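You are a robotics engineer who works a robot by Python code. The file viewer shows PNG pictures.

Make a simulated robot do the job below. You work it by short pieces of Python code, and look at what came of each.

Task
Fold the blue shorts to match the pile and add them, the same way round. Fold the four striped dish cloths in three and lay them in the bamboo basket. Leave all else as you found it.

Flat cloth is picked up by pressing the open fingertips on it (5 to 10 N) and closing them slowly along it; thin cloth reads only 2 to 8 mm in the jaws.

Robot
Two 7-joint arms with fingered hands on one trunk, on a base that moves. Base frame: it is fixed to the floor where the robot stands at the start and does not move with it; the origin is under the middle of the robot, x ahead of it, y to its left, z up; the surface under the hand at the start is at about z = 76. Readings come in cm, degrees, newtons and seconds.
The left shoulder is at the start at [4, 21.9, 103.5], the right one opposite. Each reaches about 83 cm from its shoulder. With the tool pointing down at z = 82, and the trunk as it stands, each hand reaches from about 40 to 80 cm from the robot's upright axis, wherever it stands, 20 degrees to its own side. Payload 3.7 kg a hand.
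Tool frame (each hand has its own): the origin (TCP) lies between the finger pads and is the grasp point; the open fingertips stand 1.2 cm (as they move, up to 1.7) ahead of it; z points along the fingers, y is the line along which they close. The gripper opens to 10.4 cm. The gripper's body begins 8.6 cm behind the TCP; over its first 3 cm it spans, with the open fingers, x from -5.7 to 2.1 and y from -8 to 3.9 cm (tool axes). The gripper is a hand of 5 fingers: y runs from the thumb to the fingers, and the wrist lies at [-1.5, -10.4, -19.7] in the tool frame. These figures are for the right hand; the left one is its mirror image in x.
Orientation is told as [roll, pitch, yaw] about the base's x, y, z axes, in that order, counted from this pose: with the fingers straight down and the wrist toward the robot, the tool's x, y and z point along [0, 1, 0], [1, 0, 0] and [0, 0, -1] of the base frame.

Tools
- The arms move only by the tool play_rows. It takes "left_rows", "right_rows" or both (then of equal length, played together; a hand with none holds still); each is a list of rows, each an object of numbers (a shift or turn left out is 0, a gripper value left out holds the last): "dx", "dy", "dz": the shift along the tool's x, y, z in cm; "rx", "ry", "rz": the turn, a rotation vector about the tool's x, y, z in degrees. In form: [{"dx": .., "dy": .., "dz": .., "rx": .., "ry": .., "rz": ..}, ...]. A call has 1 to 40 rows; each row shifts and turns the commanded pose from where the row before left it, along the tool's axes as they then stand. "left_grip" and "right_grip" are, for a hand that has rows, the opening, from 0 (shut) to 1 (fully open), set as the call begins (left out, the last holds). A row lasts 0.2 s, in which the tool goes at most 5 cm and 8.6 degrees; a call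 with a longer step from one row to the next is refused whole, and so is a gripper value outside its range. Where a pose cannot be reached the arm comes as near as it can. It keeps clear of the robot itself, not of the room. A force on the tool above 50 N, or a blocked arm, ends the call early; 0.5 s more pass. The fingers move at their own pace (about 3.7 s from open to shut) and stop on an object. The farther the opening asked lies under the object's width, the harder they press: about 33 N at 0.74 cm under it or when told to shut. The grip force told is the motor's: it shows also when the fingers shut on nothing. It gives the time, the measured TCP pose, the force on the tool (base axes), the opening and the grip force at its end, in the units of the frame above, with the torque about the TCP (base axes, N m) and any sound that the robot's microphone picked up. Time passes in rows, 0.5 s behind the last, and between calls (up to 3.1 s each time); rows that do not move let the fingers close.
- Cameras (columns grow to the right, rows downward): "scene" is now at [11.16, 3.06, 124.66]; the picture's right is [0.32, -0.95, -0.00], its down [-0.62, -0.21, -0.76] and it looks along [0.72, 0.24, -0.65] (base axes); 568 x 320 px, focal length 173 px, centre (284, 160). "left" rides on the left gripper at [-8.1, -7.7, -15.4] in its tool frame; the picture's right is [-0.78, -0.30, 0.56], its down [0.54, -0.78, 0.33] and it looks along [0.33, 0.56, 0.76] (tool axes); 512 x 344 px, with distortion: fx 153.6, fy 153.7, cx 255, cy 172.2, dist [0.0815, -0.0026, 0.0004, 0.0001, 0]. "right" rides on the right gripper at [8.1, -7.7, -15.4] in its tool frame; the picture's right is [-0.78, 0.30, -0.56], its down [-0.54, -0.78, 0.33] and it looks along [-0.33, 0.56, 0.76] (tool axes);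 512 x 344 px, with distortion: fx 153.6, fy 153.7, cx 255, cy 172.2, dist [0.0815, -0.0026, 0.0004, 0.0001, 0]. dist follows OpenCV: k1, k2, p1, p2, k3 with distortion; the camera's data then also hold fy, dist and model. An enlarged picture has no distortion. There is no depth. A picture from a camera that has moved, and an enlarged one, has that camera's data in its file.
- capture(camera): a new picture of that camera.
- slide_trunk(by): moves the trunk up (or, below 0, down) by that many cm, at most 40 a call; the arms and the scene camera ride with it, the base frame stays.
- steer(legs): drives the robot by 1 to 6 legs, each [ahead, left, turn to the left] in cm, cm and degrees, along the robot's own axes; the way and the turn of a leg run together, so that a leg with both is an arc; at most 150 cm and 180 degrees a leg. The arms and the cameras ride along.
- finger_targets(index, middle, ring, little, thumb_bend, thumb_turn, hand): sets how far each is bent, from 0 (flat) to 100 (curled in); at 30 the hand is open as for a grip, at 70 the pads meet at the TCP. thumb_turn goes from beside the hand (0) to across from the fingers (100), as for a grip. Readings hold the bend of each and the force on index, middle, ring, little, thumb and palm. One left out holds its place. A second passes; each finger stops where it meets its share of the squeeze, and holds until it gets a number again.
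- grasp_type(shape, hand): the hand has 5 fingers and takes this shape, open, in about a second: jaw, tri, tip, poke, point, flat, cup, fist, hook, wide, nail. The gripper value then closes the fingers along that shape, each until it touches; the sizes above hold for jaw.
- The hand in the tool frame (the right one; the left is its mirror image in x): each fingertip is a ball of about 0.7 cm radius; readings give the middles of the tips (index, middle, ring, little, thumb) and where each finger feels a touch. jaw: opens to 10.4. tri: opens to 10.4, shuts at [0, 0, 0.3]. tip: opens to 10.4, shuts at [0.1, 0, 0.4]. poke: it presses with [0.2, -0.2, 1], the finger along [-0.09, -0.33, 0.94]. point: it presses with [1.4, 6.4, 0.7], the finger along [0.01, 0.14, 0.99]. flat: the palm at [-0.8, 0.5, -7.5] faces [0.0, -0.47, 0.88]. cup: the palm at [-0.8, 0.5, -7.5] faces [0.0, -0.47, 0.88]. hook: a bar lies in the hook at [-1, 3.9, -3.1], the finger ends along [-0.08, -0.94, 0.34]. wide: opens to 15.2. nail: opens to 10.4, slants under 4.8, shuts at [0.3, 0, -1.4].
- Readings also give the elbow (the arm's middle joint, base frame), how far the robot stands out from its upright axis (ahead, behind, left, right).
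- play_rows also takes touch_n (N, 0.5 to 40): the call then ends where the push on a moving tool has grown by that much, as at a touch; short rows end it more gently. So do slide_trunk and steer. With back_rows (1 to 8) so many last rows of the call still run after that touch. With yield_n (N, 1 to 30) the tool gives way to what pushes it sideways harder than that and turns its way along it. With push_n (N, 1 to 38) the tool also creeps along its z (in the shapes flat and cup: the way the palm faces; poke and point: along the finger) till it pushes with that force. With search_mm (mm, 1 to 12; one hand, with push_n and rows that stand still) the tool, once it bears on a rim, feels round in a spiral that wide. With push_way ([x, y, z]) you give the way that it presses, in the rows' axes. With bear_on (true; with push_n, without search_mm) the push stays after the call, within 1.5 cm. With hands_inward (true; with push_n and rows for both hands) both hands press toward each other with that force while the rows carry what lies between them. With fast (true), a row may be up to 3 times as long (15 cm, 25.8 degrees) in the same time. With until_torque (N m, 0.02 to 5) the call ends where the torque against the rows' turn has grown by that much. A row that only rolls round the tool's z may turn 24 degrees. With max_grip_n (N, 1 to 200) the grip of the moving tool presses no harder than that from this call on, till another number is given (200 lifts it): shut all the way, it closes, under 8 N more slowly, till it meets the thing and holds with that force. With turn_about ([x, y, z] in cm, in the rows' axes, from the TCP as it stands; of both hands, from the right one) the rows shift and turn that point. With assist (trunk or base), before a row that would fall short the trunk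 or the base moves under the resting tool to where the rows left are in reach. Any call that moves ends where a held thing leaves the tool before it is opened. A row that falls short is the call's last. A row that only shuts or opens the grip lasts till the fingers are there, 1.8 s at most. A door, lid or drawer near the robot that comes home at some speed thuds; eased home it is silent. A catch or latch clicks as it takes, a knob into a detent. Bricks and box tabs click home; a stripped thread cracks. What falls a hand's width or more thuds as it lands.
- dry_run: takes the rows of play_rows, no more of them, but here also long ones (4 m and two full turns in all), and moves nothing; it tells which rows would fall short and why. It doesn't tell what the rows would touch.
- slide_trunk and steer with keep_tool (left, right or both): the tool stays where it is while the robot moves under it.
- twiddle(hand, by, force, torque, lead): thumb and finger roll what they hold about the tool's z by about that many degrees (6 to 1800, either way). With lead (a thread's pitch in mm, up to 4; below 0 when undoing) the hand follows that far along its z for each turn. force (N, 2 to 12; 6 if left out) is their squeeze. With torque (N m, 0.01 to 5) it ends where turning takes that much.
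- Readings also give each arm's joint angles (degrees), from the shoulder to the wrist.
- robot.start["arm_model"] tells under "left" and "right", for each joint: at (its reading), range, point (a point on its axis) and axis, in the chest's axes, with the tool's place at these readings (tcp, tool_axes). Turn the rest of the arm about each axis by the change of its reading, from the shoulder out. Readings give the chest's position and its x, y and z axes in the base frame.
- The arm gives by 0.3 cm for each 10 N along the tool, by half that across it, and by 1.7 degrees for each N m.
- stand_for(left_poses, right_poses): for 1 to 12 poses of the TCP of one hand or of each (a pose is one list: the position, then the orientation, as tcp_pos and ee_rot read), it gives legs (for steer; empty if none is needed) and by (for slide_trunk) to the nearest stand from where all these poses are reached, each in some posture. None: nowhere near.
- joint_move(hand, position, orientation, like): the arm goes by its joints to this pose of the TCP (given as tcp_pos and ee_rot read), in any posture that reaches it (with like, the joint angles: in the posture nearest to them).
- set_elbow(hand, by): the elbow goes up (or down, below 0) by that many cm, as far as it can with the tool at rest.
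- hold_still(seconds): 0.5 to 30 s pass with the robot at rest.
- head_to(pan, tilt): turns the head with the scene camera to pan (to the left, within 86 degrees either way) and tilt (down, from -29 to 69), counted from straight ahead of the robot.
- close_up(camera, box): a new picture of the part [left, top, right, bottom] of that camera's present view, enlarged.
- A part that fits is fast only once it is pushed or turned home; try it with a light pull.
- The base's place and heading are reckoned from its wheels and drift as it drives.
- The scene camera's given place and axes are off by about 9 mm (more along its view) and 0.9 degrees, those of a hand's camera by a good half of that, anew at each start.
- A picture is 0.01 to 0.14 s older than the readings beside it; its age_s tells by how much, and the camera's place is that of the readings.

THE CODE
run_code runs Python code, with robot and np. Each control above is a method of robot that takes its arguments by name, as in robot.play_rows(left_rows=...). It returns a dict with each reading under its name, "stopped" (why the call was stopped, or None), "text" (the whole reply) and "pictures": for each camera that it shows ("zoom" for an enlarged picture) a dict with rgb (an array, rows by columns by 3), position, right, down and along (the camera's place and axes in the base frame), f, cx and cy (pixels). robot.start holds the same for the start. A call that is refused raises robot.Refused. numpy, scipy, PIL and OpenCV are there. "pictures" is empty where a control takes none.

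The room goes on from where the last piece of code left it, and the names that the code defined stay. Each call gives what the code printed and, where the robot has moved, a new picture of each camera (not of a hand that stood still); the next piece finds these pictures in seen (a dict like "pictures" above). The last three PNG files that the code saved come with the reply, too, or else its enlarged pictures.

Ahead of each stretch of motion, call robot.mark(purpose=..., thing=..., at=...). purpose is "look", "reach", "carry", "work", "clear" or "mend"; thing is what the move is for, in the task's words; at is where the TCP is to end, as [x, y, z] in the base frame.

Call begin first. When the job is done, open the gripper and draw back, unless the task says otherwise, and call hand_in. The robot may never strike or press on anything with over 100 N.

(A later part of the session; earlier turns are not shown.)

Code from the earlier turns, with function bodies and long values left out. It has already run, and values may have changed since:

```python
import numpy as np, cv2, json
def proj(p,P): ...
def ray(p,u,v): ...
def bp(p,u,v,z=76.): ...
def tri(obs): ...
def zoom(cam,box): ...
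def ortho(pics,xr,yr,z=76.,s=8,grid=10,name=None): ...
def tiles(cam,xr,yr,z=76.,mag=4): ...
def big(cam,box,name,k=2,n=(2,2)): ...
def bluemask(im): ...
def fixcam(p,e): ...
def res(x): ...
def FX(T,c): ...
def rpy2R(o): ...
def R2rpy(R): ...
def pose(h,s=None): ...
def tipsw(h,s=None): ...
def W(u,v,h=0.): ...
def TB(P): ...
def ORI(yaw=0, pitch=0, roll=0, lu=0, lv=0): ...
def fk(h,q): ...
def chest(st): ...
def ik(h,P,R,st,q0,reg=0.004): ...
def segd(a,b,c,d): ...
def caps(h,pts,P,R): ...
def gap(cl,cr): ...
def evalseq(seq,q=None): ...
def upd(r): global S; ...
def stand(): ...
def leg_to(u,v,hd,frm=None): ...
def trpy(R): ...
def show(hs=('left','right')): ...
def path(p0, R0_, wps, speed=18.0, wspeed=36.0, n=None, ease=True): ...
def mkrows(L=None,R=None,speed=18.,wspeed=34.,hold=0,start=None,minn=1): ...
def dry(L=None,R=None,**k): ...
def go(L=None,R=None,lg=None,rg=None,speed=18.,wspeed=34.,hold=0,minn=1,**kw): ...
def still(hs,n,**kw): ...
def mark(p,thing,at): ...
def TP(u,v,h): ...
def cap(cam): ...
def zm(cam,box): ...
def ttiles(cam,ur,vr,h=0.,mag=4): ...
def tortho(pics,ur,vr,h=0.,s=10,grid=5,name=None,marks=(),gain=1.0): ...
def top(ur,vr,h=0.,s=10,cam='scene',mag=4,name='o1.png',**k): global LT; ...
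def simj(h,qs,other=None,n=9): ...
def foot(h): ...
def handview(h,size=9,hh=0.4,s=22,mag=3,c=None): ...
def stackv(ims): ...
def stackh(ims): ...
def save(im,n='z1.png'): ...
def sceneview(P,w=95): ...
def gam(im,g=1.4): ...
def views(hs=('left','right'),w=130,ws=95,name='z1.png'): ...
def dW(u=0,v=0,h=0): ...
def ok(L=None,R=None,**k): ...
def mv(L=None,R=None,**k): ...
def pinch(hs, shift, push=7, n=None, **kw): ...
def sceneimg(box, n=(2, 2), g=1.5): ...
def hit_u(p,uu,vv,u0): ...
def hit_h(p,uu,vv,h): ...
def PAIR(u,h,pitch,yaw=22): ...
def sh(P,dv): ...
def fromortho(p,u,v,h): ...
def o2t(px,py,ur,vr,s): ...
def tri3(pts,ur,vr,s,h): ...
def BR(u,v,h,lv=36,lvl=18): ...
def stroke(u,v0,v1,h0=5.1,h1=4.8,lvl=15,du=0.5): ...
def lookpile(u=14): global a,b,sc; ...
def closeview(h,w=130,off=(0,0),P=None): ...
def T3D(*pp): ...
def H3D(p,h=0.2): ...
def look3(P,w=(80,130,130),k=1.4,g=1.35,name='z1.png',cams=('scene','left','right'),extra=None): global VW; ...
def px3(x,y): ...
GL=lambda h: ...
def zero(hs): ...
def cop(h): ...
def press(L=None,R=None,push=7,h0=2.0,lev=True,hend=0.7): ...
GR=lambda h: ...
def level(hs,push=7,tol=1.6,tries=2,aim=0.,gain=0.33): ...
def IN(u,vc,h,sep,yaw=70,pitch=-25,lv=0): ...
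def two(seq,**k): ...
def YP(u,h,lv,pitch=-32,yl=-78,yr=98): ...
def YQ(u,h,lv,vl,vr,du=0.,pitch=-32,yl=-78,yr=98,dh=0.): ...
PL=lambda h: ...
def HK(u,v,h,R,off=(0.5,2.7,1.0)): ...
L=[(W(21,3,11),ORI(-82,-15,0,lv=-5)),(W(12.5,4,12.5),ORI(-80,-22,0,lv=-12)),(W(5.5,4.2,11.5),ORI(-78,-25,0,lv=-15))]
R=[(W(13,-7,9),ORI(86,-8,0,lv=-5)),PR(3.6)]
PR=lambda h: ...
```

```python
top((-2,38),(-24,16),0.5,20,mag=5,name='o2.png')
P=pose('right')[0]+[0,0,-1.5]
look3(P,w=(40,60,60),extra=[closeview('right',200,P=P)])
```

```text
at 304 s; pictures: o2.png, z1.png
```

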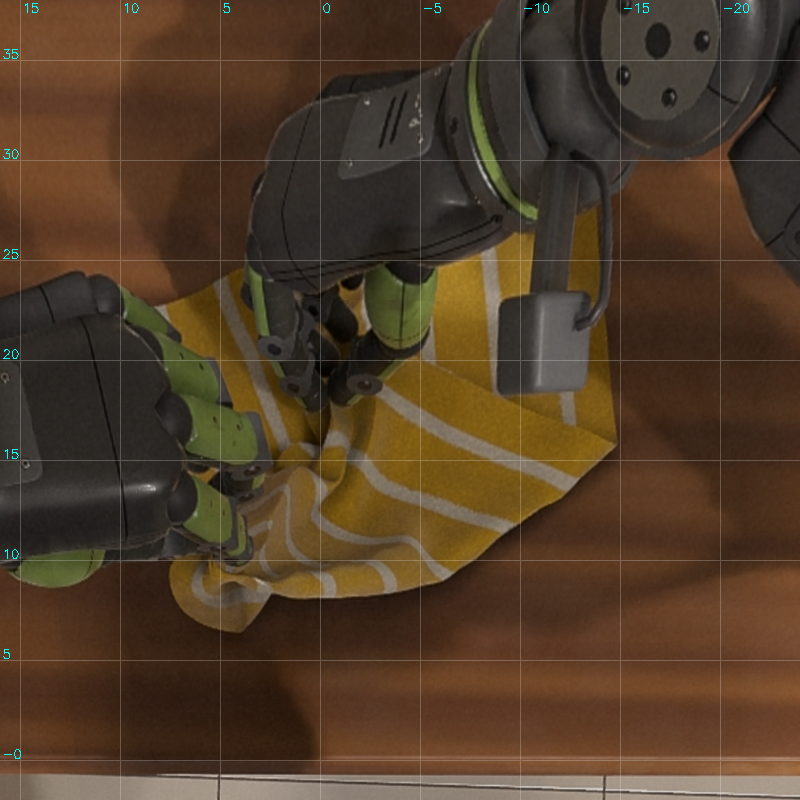

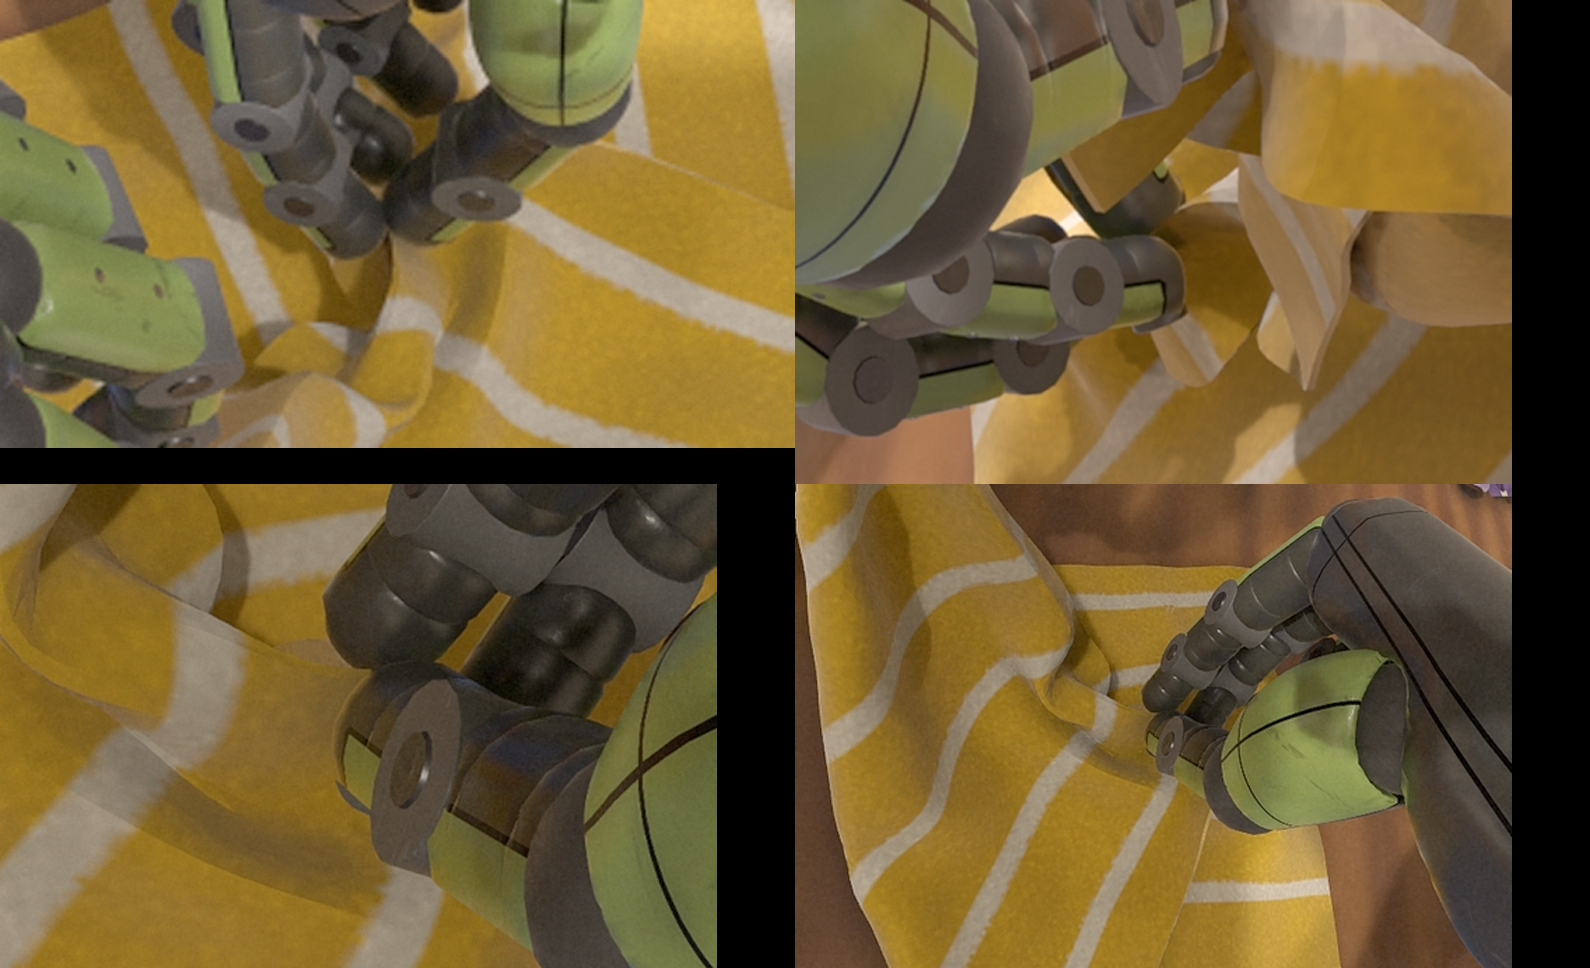

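```python
mv(R=[(W(15.5,-3.5,8.5),ORI(62,-8))],speed=7,hold=1)
show()
top((-2,38),(-24,16),0.5,20,mag=5,name='o2.png')
P=pose('right')[0]+[0,0,-3]
look3(P,w=(80,120,160))
```

```text
t 305.5 stand (np.float64(-31.1), np.float64(0.3), np.float64(0.2), 114.74)
L uvh [ 5.44  4.36 11.53] rpy [ 16. -27. -86.] F [-0.2, 0.2, 0.0] w 0.0 g 11.3 ff [0.1, 0.1, 0.0, 0.0, 0.0, 0.0] q [ 22  48 -42 128  74 -40 -39] el [-17.  45.  19.]
R uvh [15.5  -3.52  8.55] rpy [ 0. -8. 62.] F [-0.1, 0.6, -0.5] w 0.34 g 12.1 ff [0.0, 0.0, 0.0, 0.0, 0.0, 0.1] q [ 44  35 -53 107  62 -60  -7] el [ -7. -38.  20.]
at 306 s; pictures: scene, right, o2.png, z1.png
```

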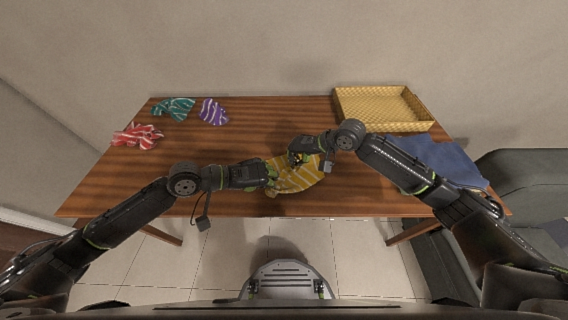

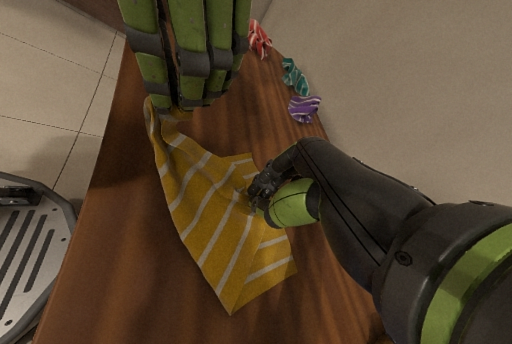

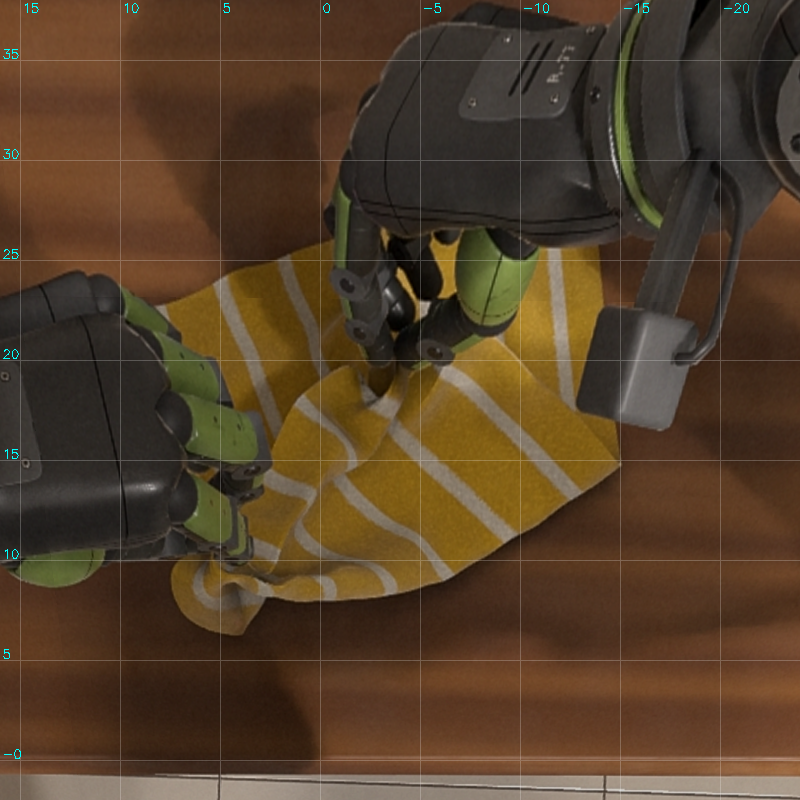

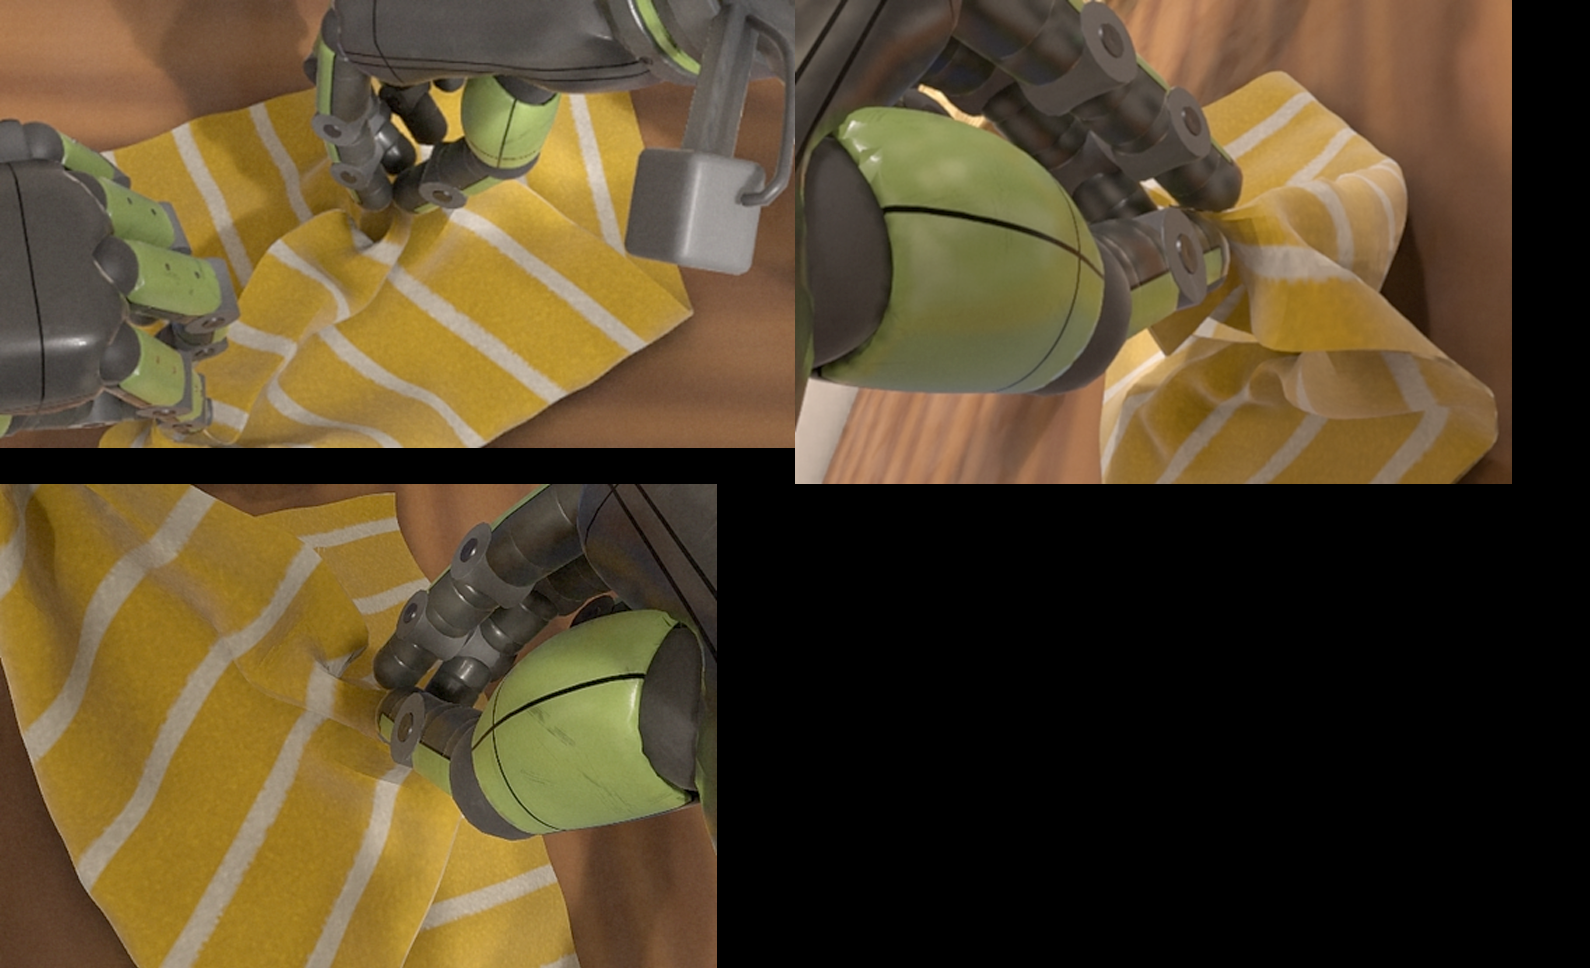

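```python
def YY(u,h,lv,vl=5.7,vr=-11.0,pl=-28,yr=14,dur=0): return (W(u,vl,h),ORI(-78,pl,0,lv=lv)),(W(u+dur,vr,h),ORI(yr,0,0,lv=lv))
seq=[((W(17,5,19),ORI(-78,-27,0,lv=-22)),(W(20,-9,17.5),ORI(38,-5,0,lv=-12))),YY(29,27.5,-32,vr=-10.6,yr=20),YY(38,32.5,-38)]
evalseq([(stand(),)+s for s in seq+[YY(32,29,-35),YY(26,27,-30),YY(18,19.5,-25),YY(10.5,11,-12),YY(15,7,-5),YY(19.5,2.5,0)]])
mark('mend','yellow dish cloth: hang it out flat again',seq[-1][1][0])
two(seq,speed=16,hold=3)
show()
q=sceneimg((200,30,380,210));save(gam(q['rgb']),'z1.png')
```

```text
(np.float64(-31.1), np.float64(0.3), np.float64(0.2), 114.74)  l e=0.0/0 q=[ 39  40 -38 110  88 -48 -53] el=[-10  42  20] r e=0.0/0 q=[ 46  37 -44 117  41 -70  17] el=[ -7 -40  21] gap 9.5
(np.float64(-31.1), np.float64(0.3), np.float64(0.2), 114.74)  l e=0.0/0 q=[ 56  28 -35  85  95 -55 -70] el=[-3 36 24] r e=0.0/0 q=[ 55  29 -42 110  21 -72  28] el=[ -3 -36  23] gap 11.6
(np.float64(-31.1), np.float64(0.3), np.float64(0.2), 114.74)  l e=0.0/0 q=[ 70  17 -33  55  98 -61 -89] el=[ 2 31 30] r e=0.0/0 q=[ 63  22 -41  90  16 -62  27] el=[  0 -32  26] gap 12.0
(np.float64(-31.1), np.float64(0.3), np.float64(0.2), 114.74)  l e=0.0/0 q=[ 59  25 -34  77  95 -57 -77] el=[-1 35 25] r e=0.0/0 q=[ 56  26 -41 105  15 -70  32] el=[ -2 -34  23] gap 12.0
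(np.float64(-31.1), np.float64(0.3), np.float64(0.2), 114.74)  l e=0.0/0 q=[ 53  31 -34  92  93 -55 -64] el=[-4 38 23] r e=0.0/0 q=[ 52  30 -41 117  18 -80  35] el=[ -4 -36  22] gap 12.0
(np.float64(-31.1), np.float64(0.3), np.float64(0.2), 114.74)  l e=0.0/0 q=[ 37  39 -34 109  89 -49 -58] el=[-11  41  19] r e=0.0/0 q=[ 40  35 -44 130  12 -84  43] el=[ -9 -39  19] gap 12.0
(np.float64(-31.1), np.float64(0.3), np.float64(0.2), 114.74)  l e=0.0/0 q=[ 24  43 -37 114  89 -45 -54] el=[-16  43  17] r e=0.0/0 q=[ 30  38 -49 135  13 -87  48] el=[-13 -40  17] gap 12.0
(np.float64(-31.1), np.float64(0.3), np.float64(0.2), 114.74)  l e=0.0/0 q=[ 29  36 -38  97  95 -51 -61] el=[-13  40  16] r e=0.0/0 q=[ 33  35 -48 120  21 -81  43] el=[-11 -39  17] gap 12.0
(np.float64(-31.1), np.float64(0.3), np.float64(0.2), 114.74)  l e=0.0/0 q=[ 34  27 -39  77  99 -57 -70] el=[-10  36  16] r e=0.0/0 q=[ 36  31 -49 104  25 -74  38] el=[ -9 -36  17] gap 12.0
t 309.7 stand (np.float64(-31.1), np.float64(0.3), np.float64(0.2), 114.7)
L uvh [38.04  5.61 32.46] rpy [  43.  -29. -100.] F [-0.4, 0.0, -0.2] w 0.0 g 12.2 ff [0.0, 0.0, 0.0, 0.0, 0.0, 0.1] q [ 70  18 -34  58  98 -60 -87] el [ 2. 31. 29.]
R uvh [ 37.92 -10.91  32.54] rpy [-11. -37.  18.] F [2.0, -0.8, -0.6] w 0.31 g 12.0 ff [0.0, 0.1, 0.1, 0.1, 0.1, 0.1] q [ 64  24 -42  93  17 -63  28] el [  0. -33.  26.]
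at 311 s; pictures: scene, right, left, z1.png
```

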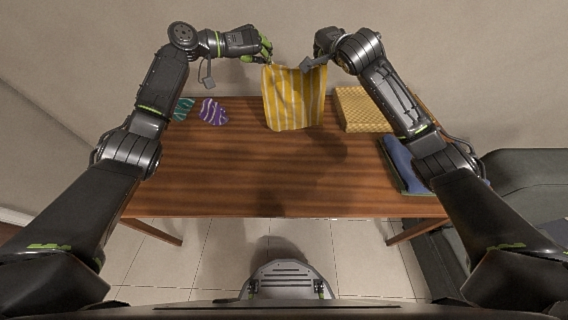

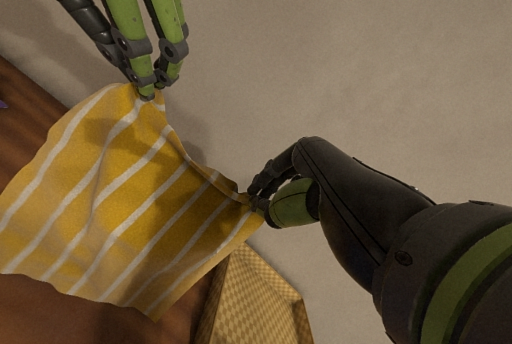

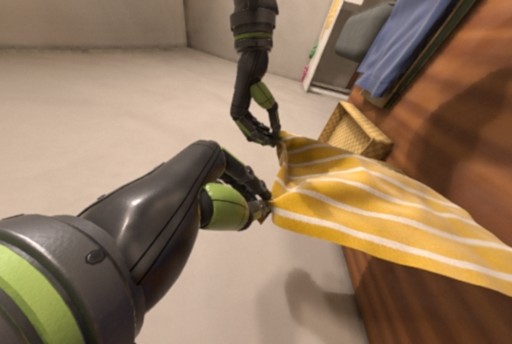

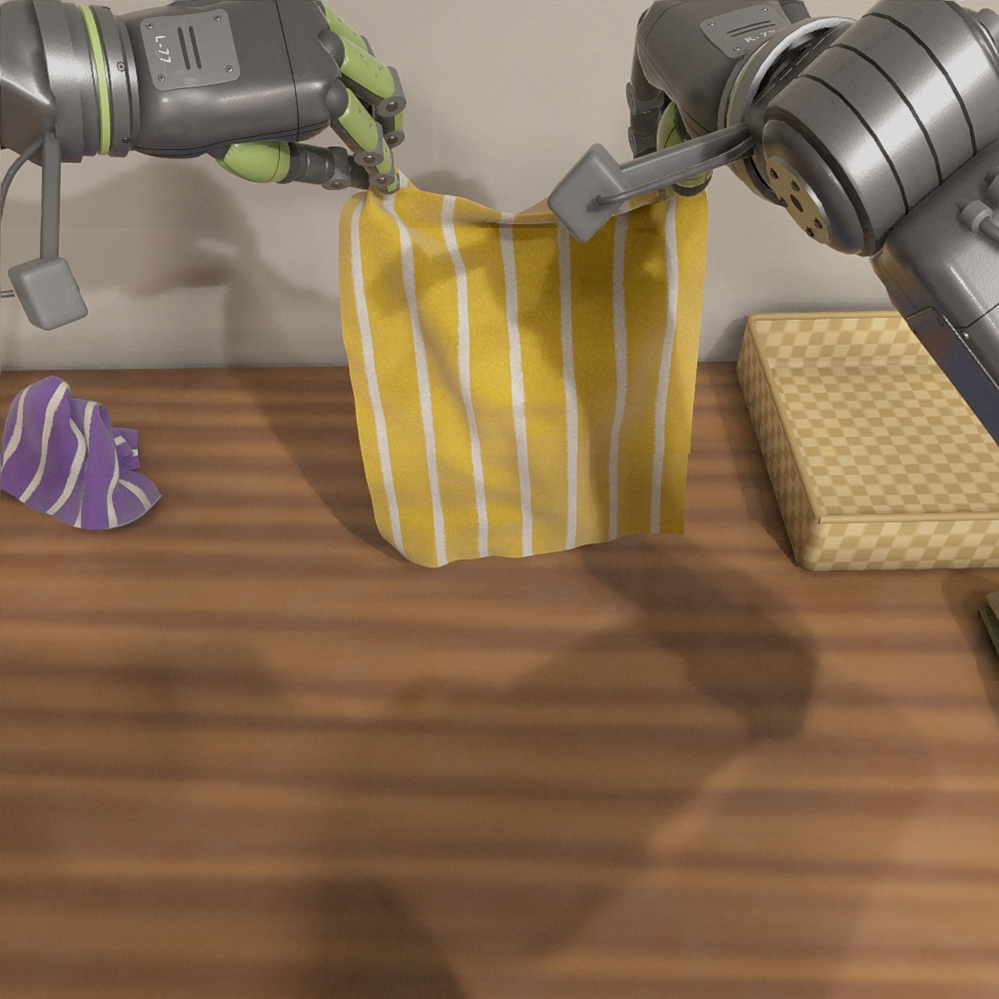

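```python
k=dict(vl=6.0,vr=-11.7)
seq=[YY(36.5,30.3,-37,**k),YY(32,28.7,-35,**k),YY(26,26.7,-30,**k),YY(18,19.2,-24,**k),YY(10.3,10.8,-14,**k)]
mark('work','yellow dish cloth: lay it out',seq[-1][1][0])
two(seq,speed=13,hold=1)
show()
top((-2,42),(-22,18),0.3,20,mag=5,name='o2.png')
look3(W(14,-2,4),w=(110,220,220))
```

```text
t 314.5 stand (np.float64(-31.1), np.float64(0.3), np.float64(0.2), 114.76)
L uvh [10.27  6.06 10.84] rpy [ 16. -30. -86.] F [0.0, 0.0, 0.2] w 0.0 g 12.0 ff [0.0, 0.1, 0.0, 0.0, 0.0, 0.0] q [ 24  46 -40 116  90 -41 -55] el [-16.  44.  18.]
R uvh [ 10.22 -11.36  10.86] rpy [ -3. -14.  14.] F [0.7, -0.1, -0.4] w 0.31 g 12.5 ff [0.1, 0.0, 0.0, 0.1, 0.0, 0.0] q [ 26  39 -47 138   9 -86  48] el [-14. -40.  16.]
at 314 s; pictures: scene, right, left, o2.png, z1.png
```

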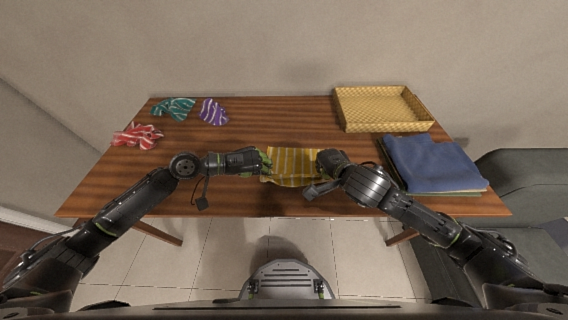

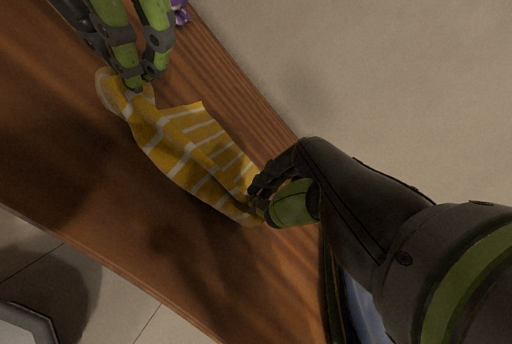

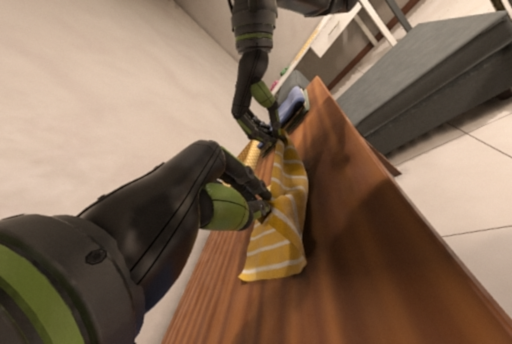

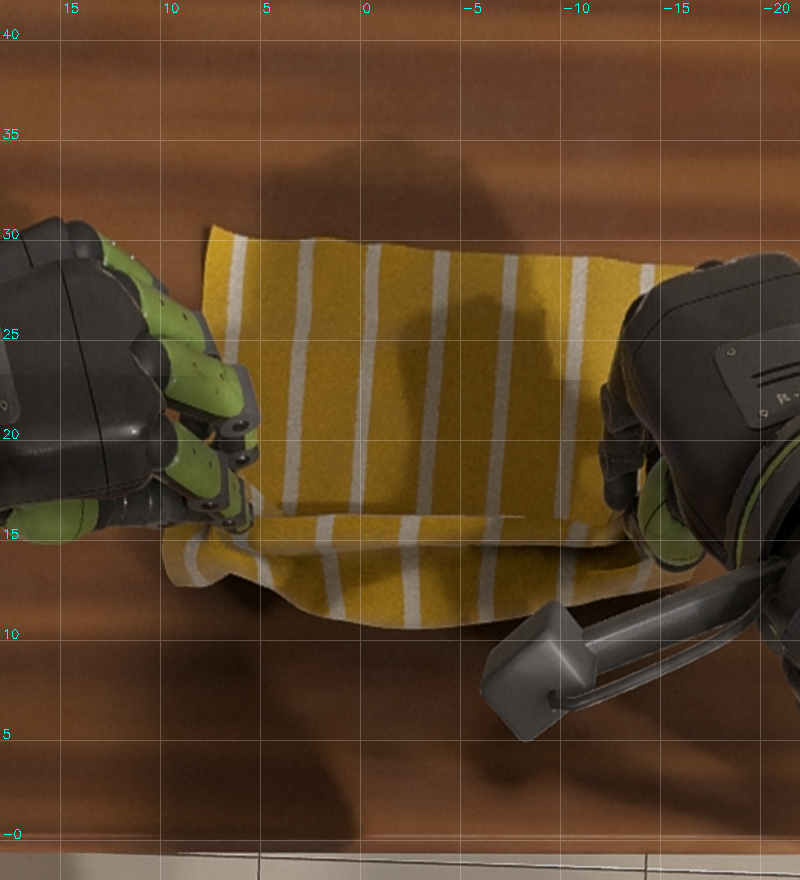

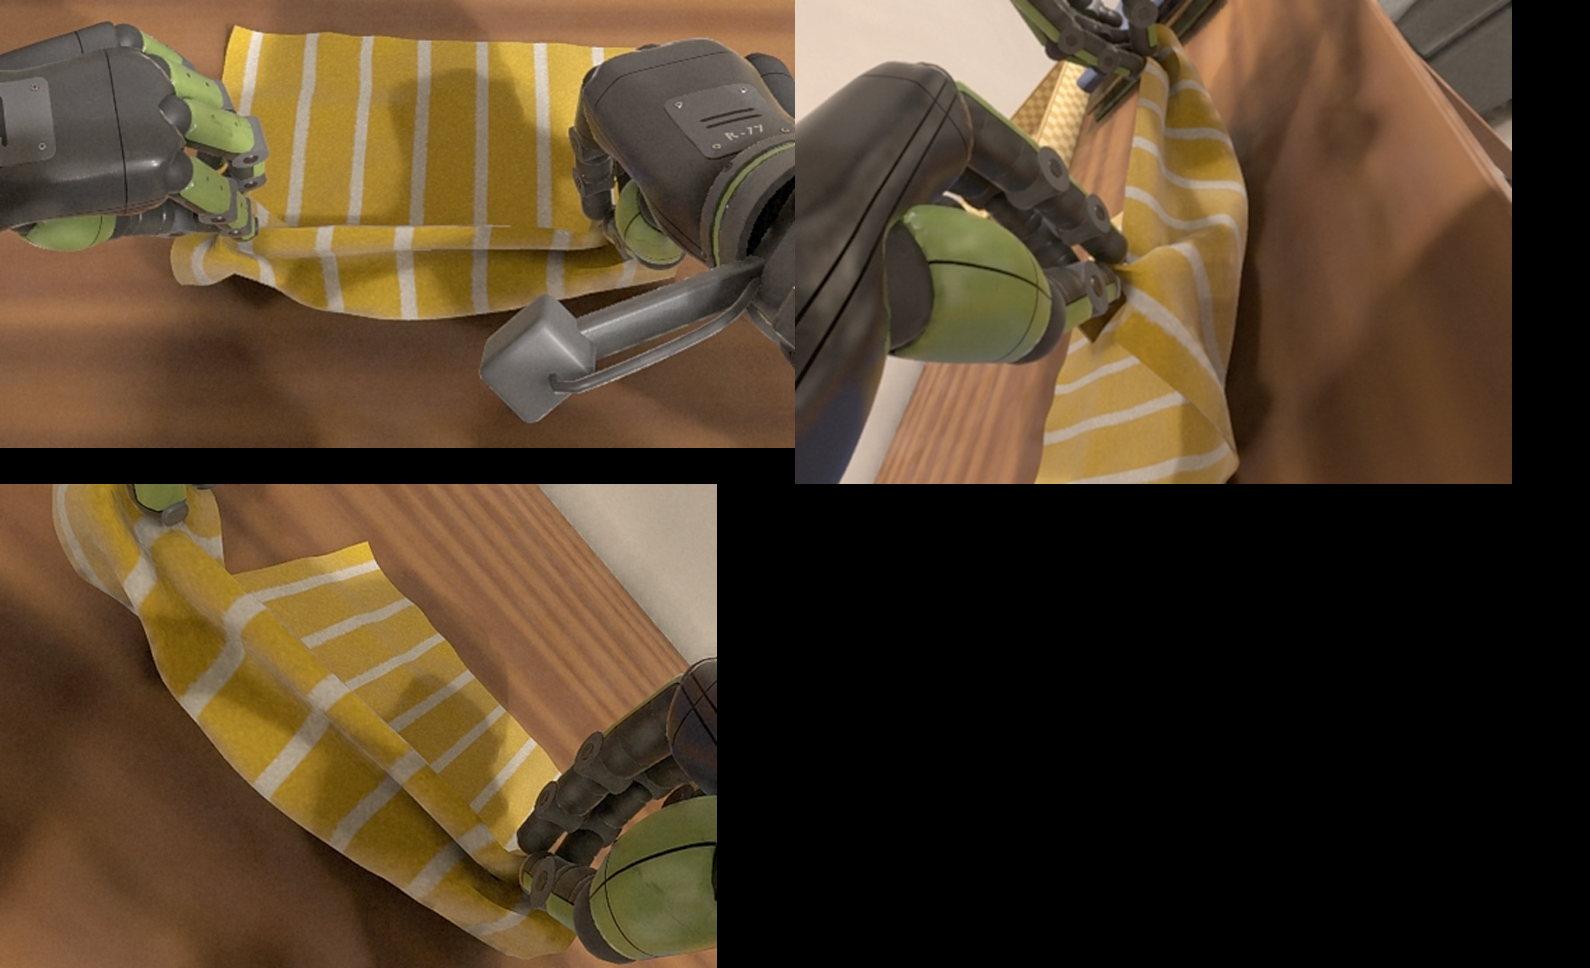

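```python
seq=[((W(14.2,5.2,7.0),ORI(-80,-24,0,lv=-8)),(W(13.5,-12.3,7.0),ORI(10,0,0,lv=-14))),((W(18.0,4.6,2.6),ORI(-84,-18,0,lv=-4)),(W(16.9,-12.9,2.6),ORI(4,0,0,lv=-14)))]
evalseq([(stand(),)+s for s in seq])
mark('work','yellow dish cloth: fold the near third',seq[-1][1][0])
two(seq,speed=9,hold=1)
show()
top((-2,38),(-22,18),0.8,20,mag=5,name='o2.png')
look3(W(14,-3,1),w=(110,220,220))
```

```text
(np.float64(-31.1), np.float64(0.3), np.float64(0.2), 114.76)  l e=0.0/0 q=[ 32  38 -44 100  91 -49 -57] el=[-12  41  17] r e=0.0/0 q=[ 24  38 -48 127   6 -78  49] el=[-15 -40  15] gap 12.8
(np.float64(-31.1), np.float64(0.3), np.float64(0.2), 114.76)  l e=0.0/0 q=[ 40  29 -48  82  92 -58 -63] el=[-8 36 18] r e=0.0/0 q=[ 23  34 -48 116   0 -71  53] el=[-15 -38  14] gap 12.6
t 316.6 stand (np.float64(-31.1), np.float64(0.3), np.float64(0.2), 114.78)
L uvh [17.98  4.59  2.57] rpy [  4. -18. -85.] F [0.0, -0.6, 0.4] w 0.0 g 12.1 ff [0.0, 0.1, 0.0, 0.1, 0.0, 0.1] q [ 40  30 -48  84  91 -57 -62] el [-8. 37. 17.]
R uvh [ 16.92 -12.9    2.52] rpy [ -1. -14.   4.] F [0.4, 0.6, -0.1] w 0.31 g 12.0 ff [0.0, 0.0, 0.0, 0.0, 0.1, 0.1] q [ 22  35 -48 118   1 -72  53] el [-15. -38.  14.]
at 317 s; pictures: scene, right, left, o2.png, z1.png
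```

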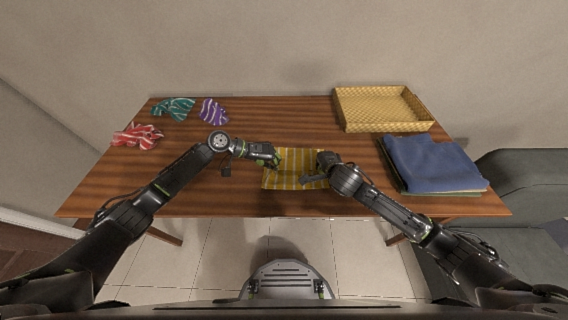

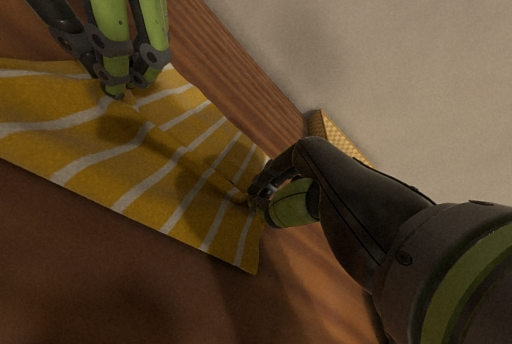

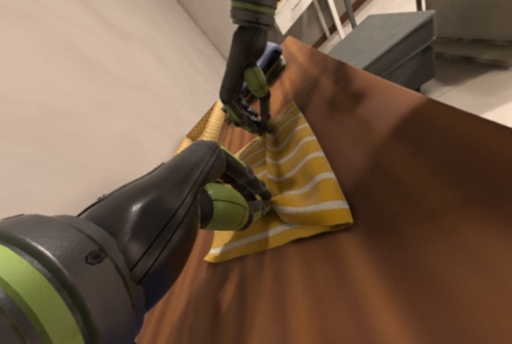

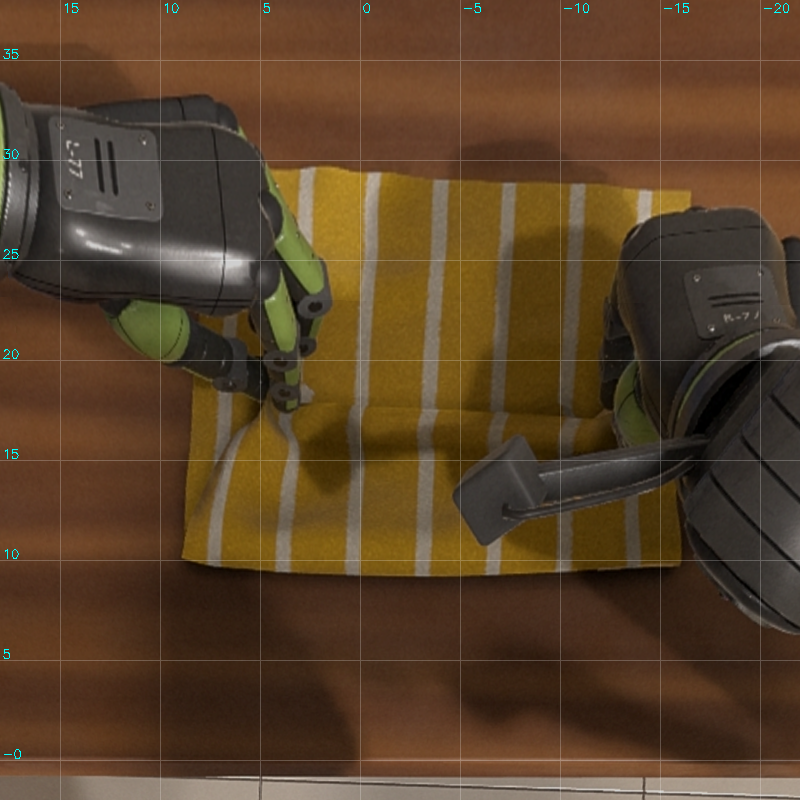

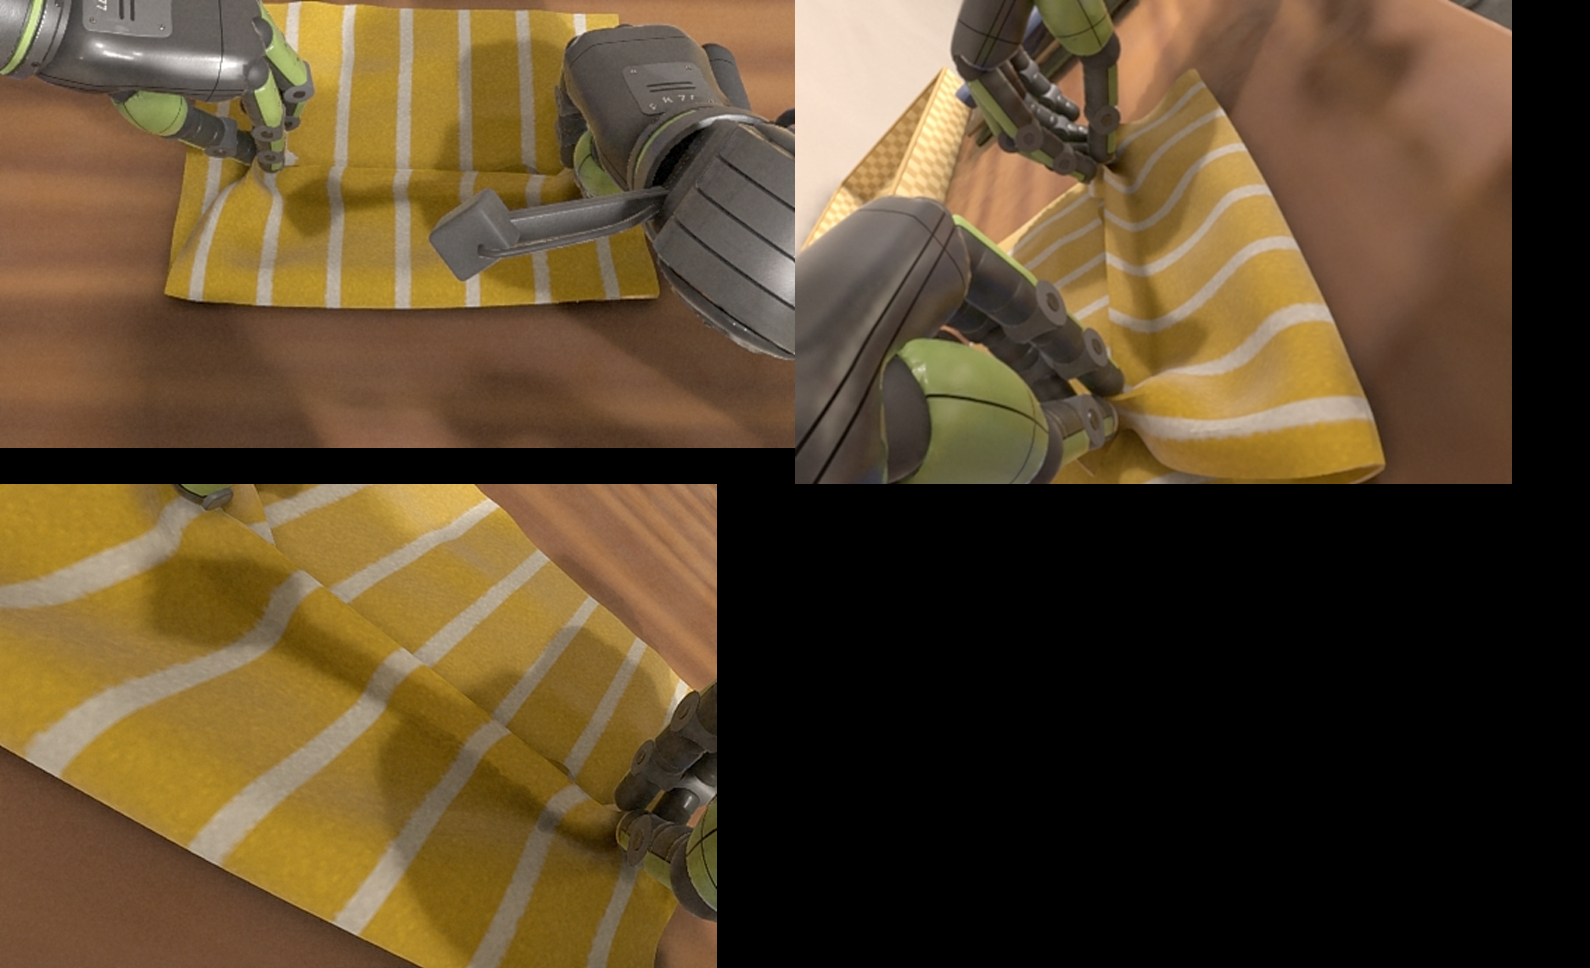

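```python
def letgo(hs,w=1.5,up=3.5,sh=-0.5,du=0):
    # open a little (the thumb does most of the way), then rise straight
    a={}
    for h in hs:
        p,R=pose(h);d=R.T@(np.array([0,0,up])+dW(du,0,0))
        a[h+'_rows']=[{'dy':sh/3}]*3+[{'dx':0.}]+[dict(dx=float(d[0]*f),dy=float(d[1]*f),dz=float(d[2]*f)) for f in (0.15,0.3,0.35,0.2)];a[h+'_grip']=w/10.4
    return upd(robot.play_rows(**a))
mark('clear','yellow dish cloth',pose('right')[0]+[0,0,3.5])
letgo(('left','right'))
show()
top((-2,38),(-22,18),0.6,20,mag=5,name='o2.png')
views(w=150,ws=80)
```

```text
t 318.7 stand (np.float64(-31.1), np.float64(0.3), np.float64(0.2), 114.77)
L uvh [17.94  5.09  5.98] rpy [  4. -18. -85.] F [-0.3, 0.2, 0.0] w 1.32 g 0.0 ff [0.0, 0.1, 0.0, 0.1, 0.0, 0.0] q [ 42  32 -48  88  91 -59 -57] el [-8. 38. 19.]
R uvh [ 16.42 -12.93   5.89] rpy [ -1. -14.   4.] F [0.7, -0.3, -0.9] w 1.37 g 0.1 ff [0.0, 0.0, 0.0, 0.0, 0.0, 0.0] q [ 25  36 -47 122   4 -78  52] el [-14. -39.  15.]
at 319 s; pictures: scene, right, left, o2.png, z1.png
```

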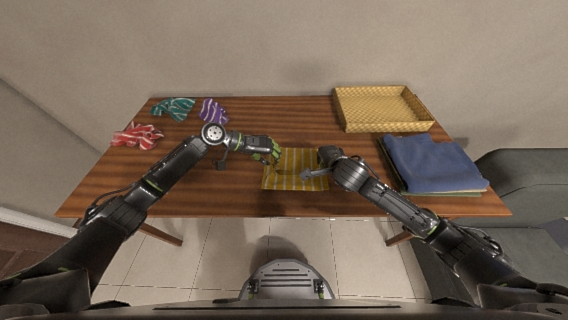

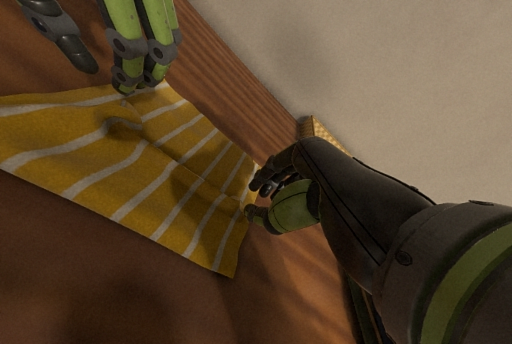

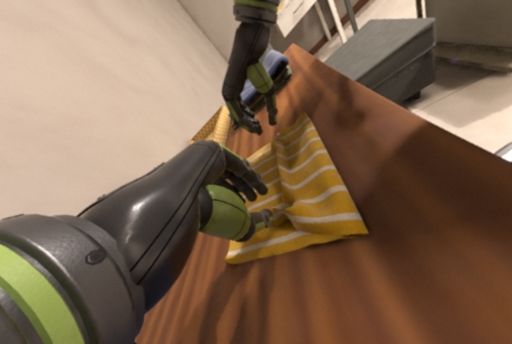

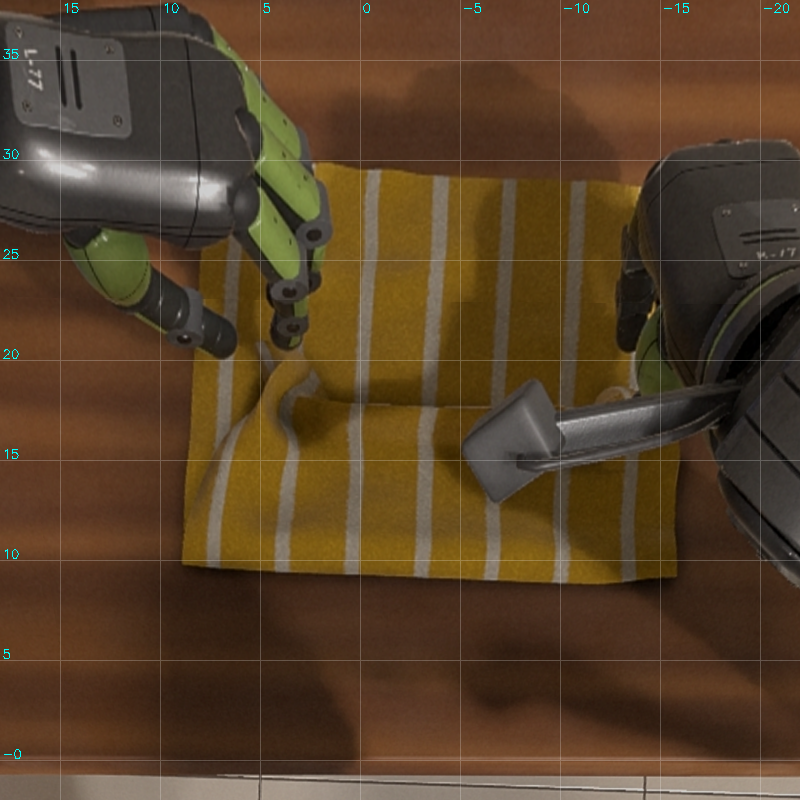

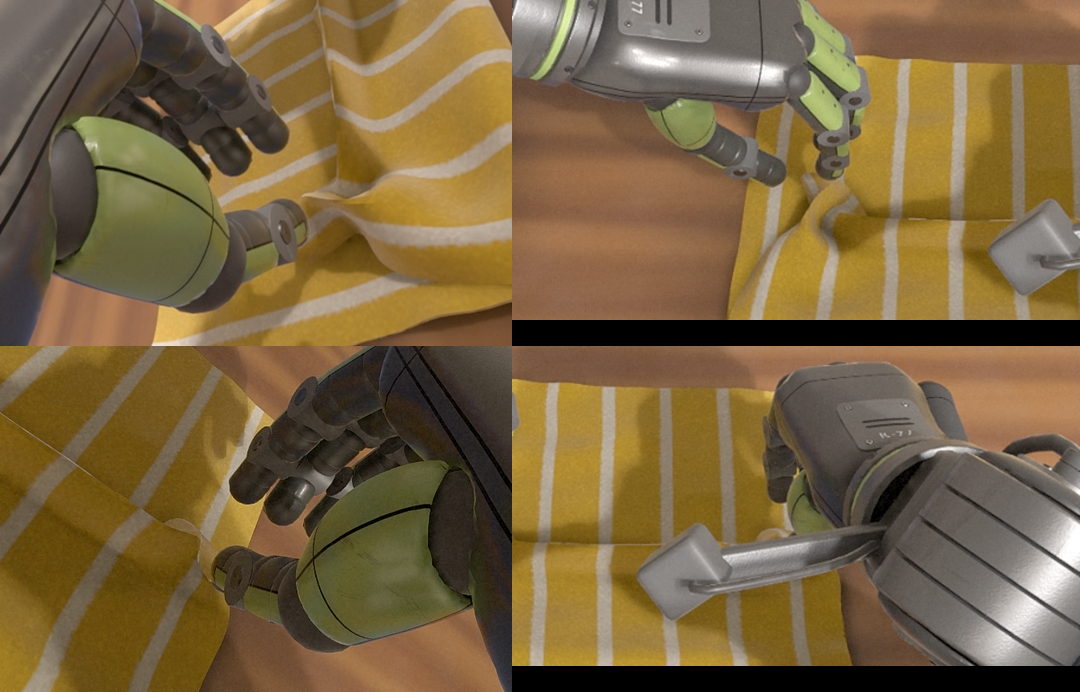

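```python
look3(W(17.5,3.5,1),w=(50,90,90),extra=[closeview('left',90,P=W(17,-11,1))])
```

```text
at 319 s; pictures: z1.png
```

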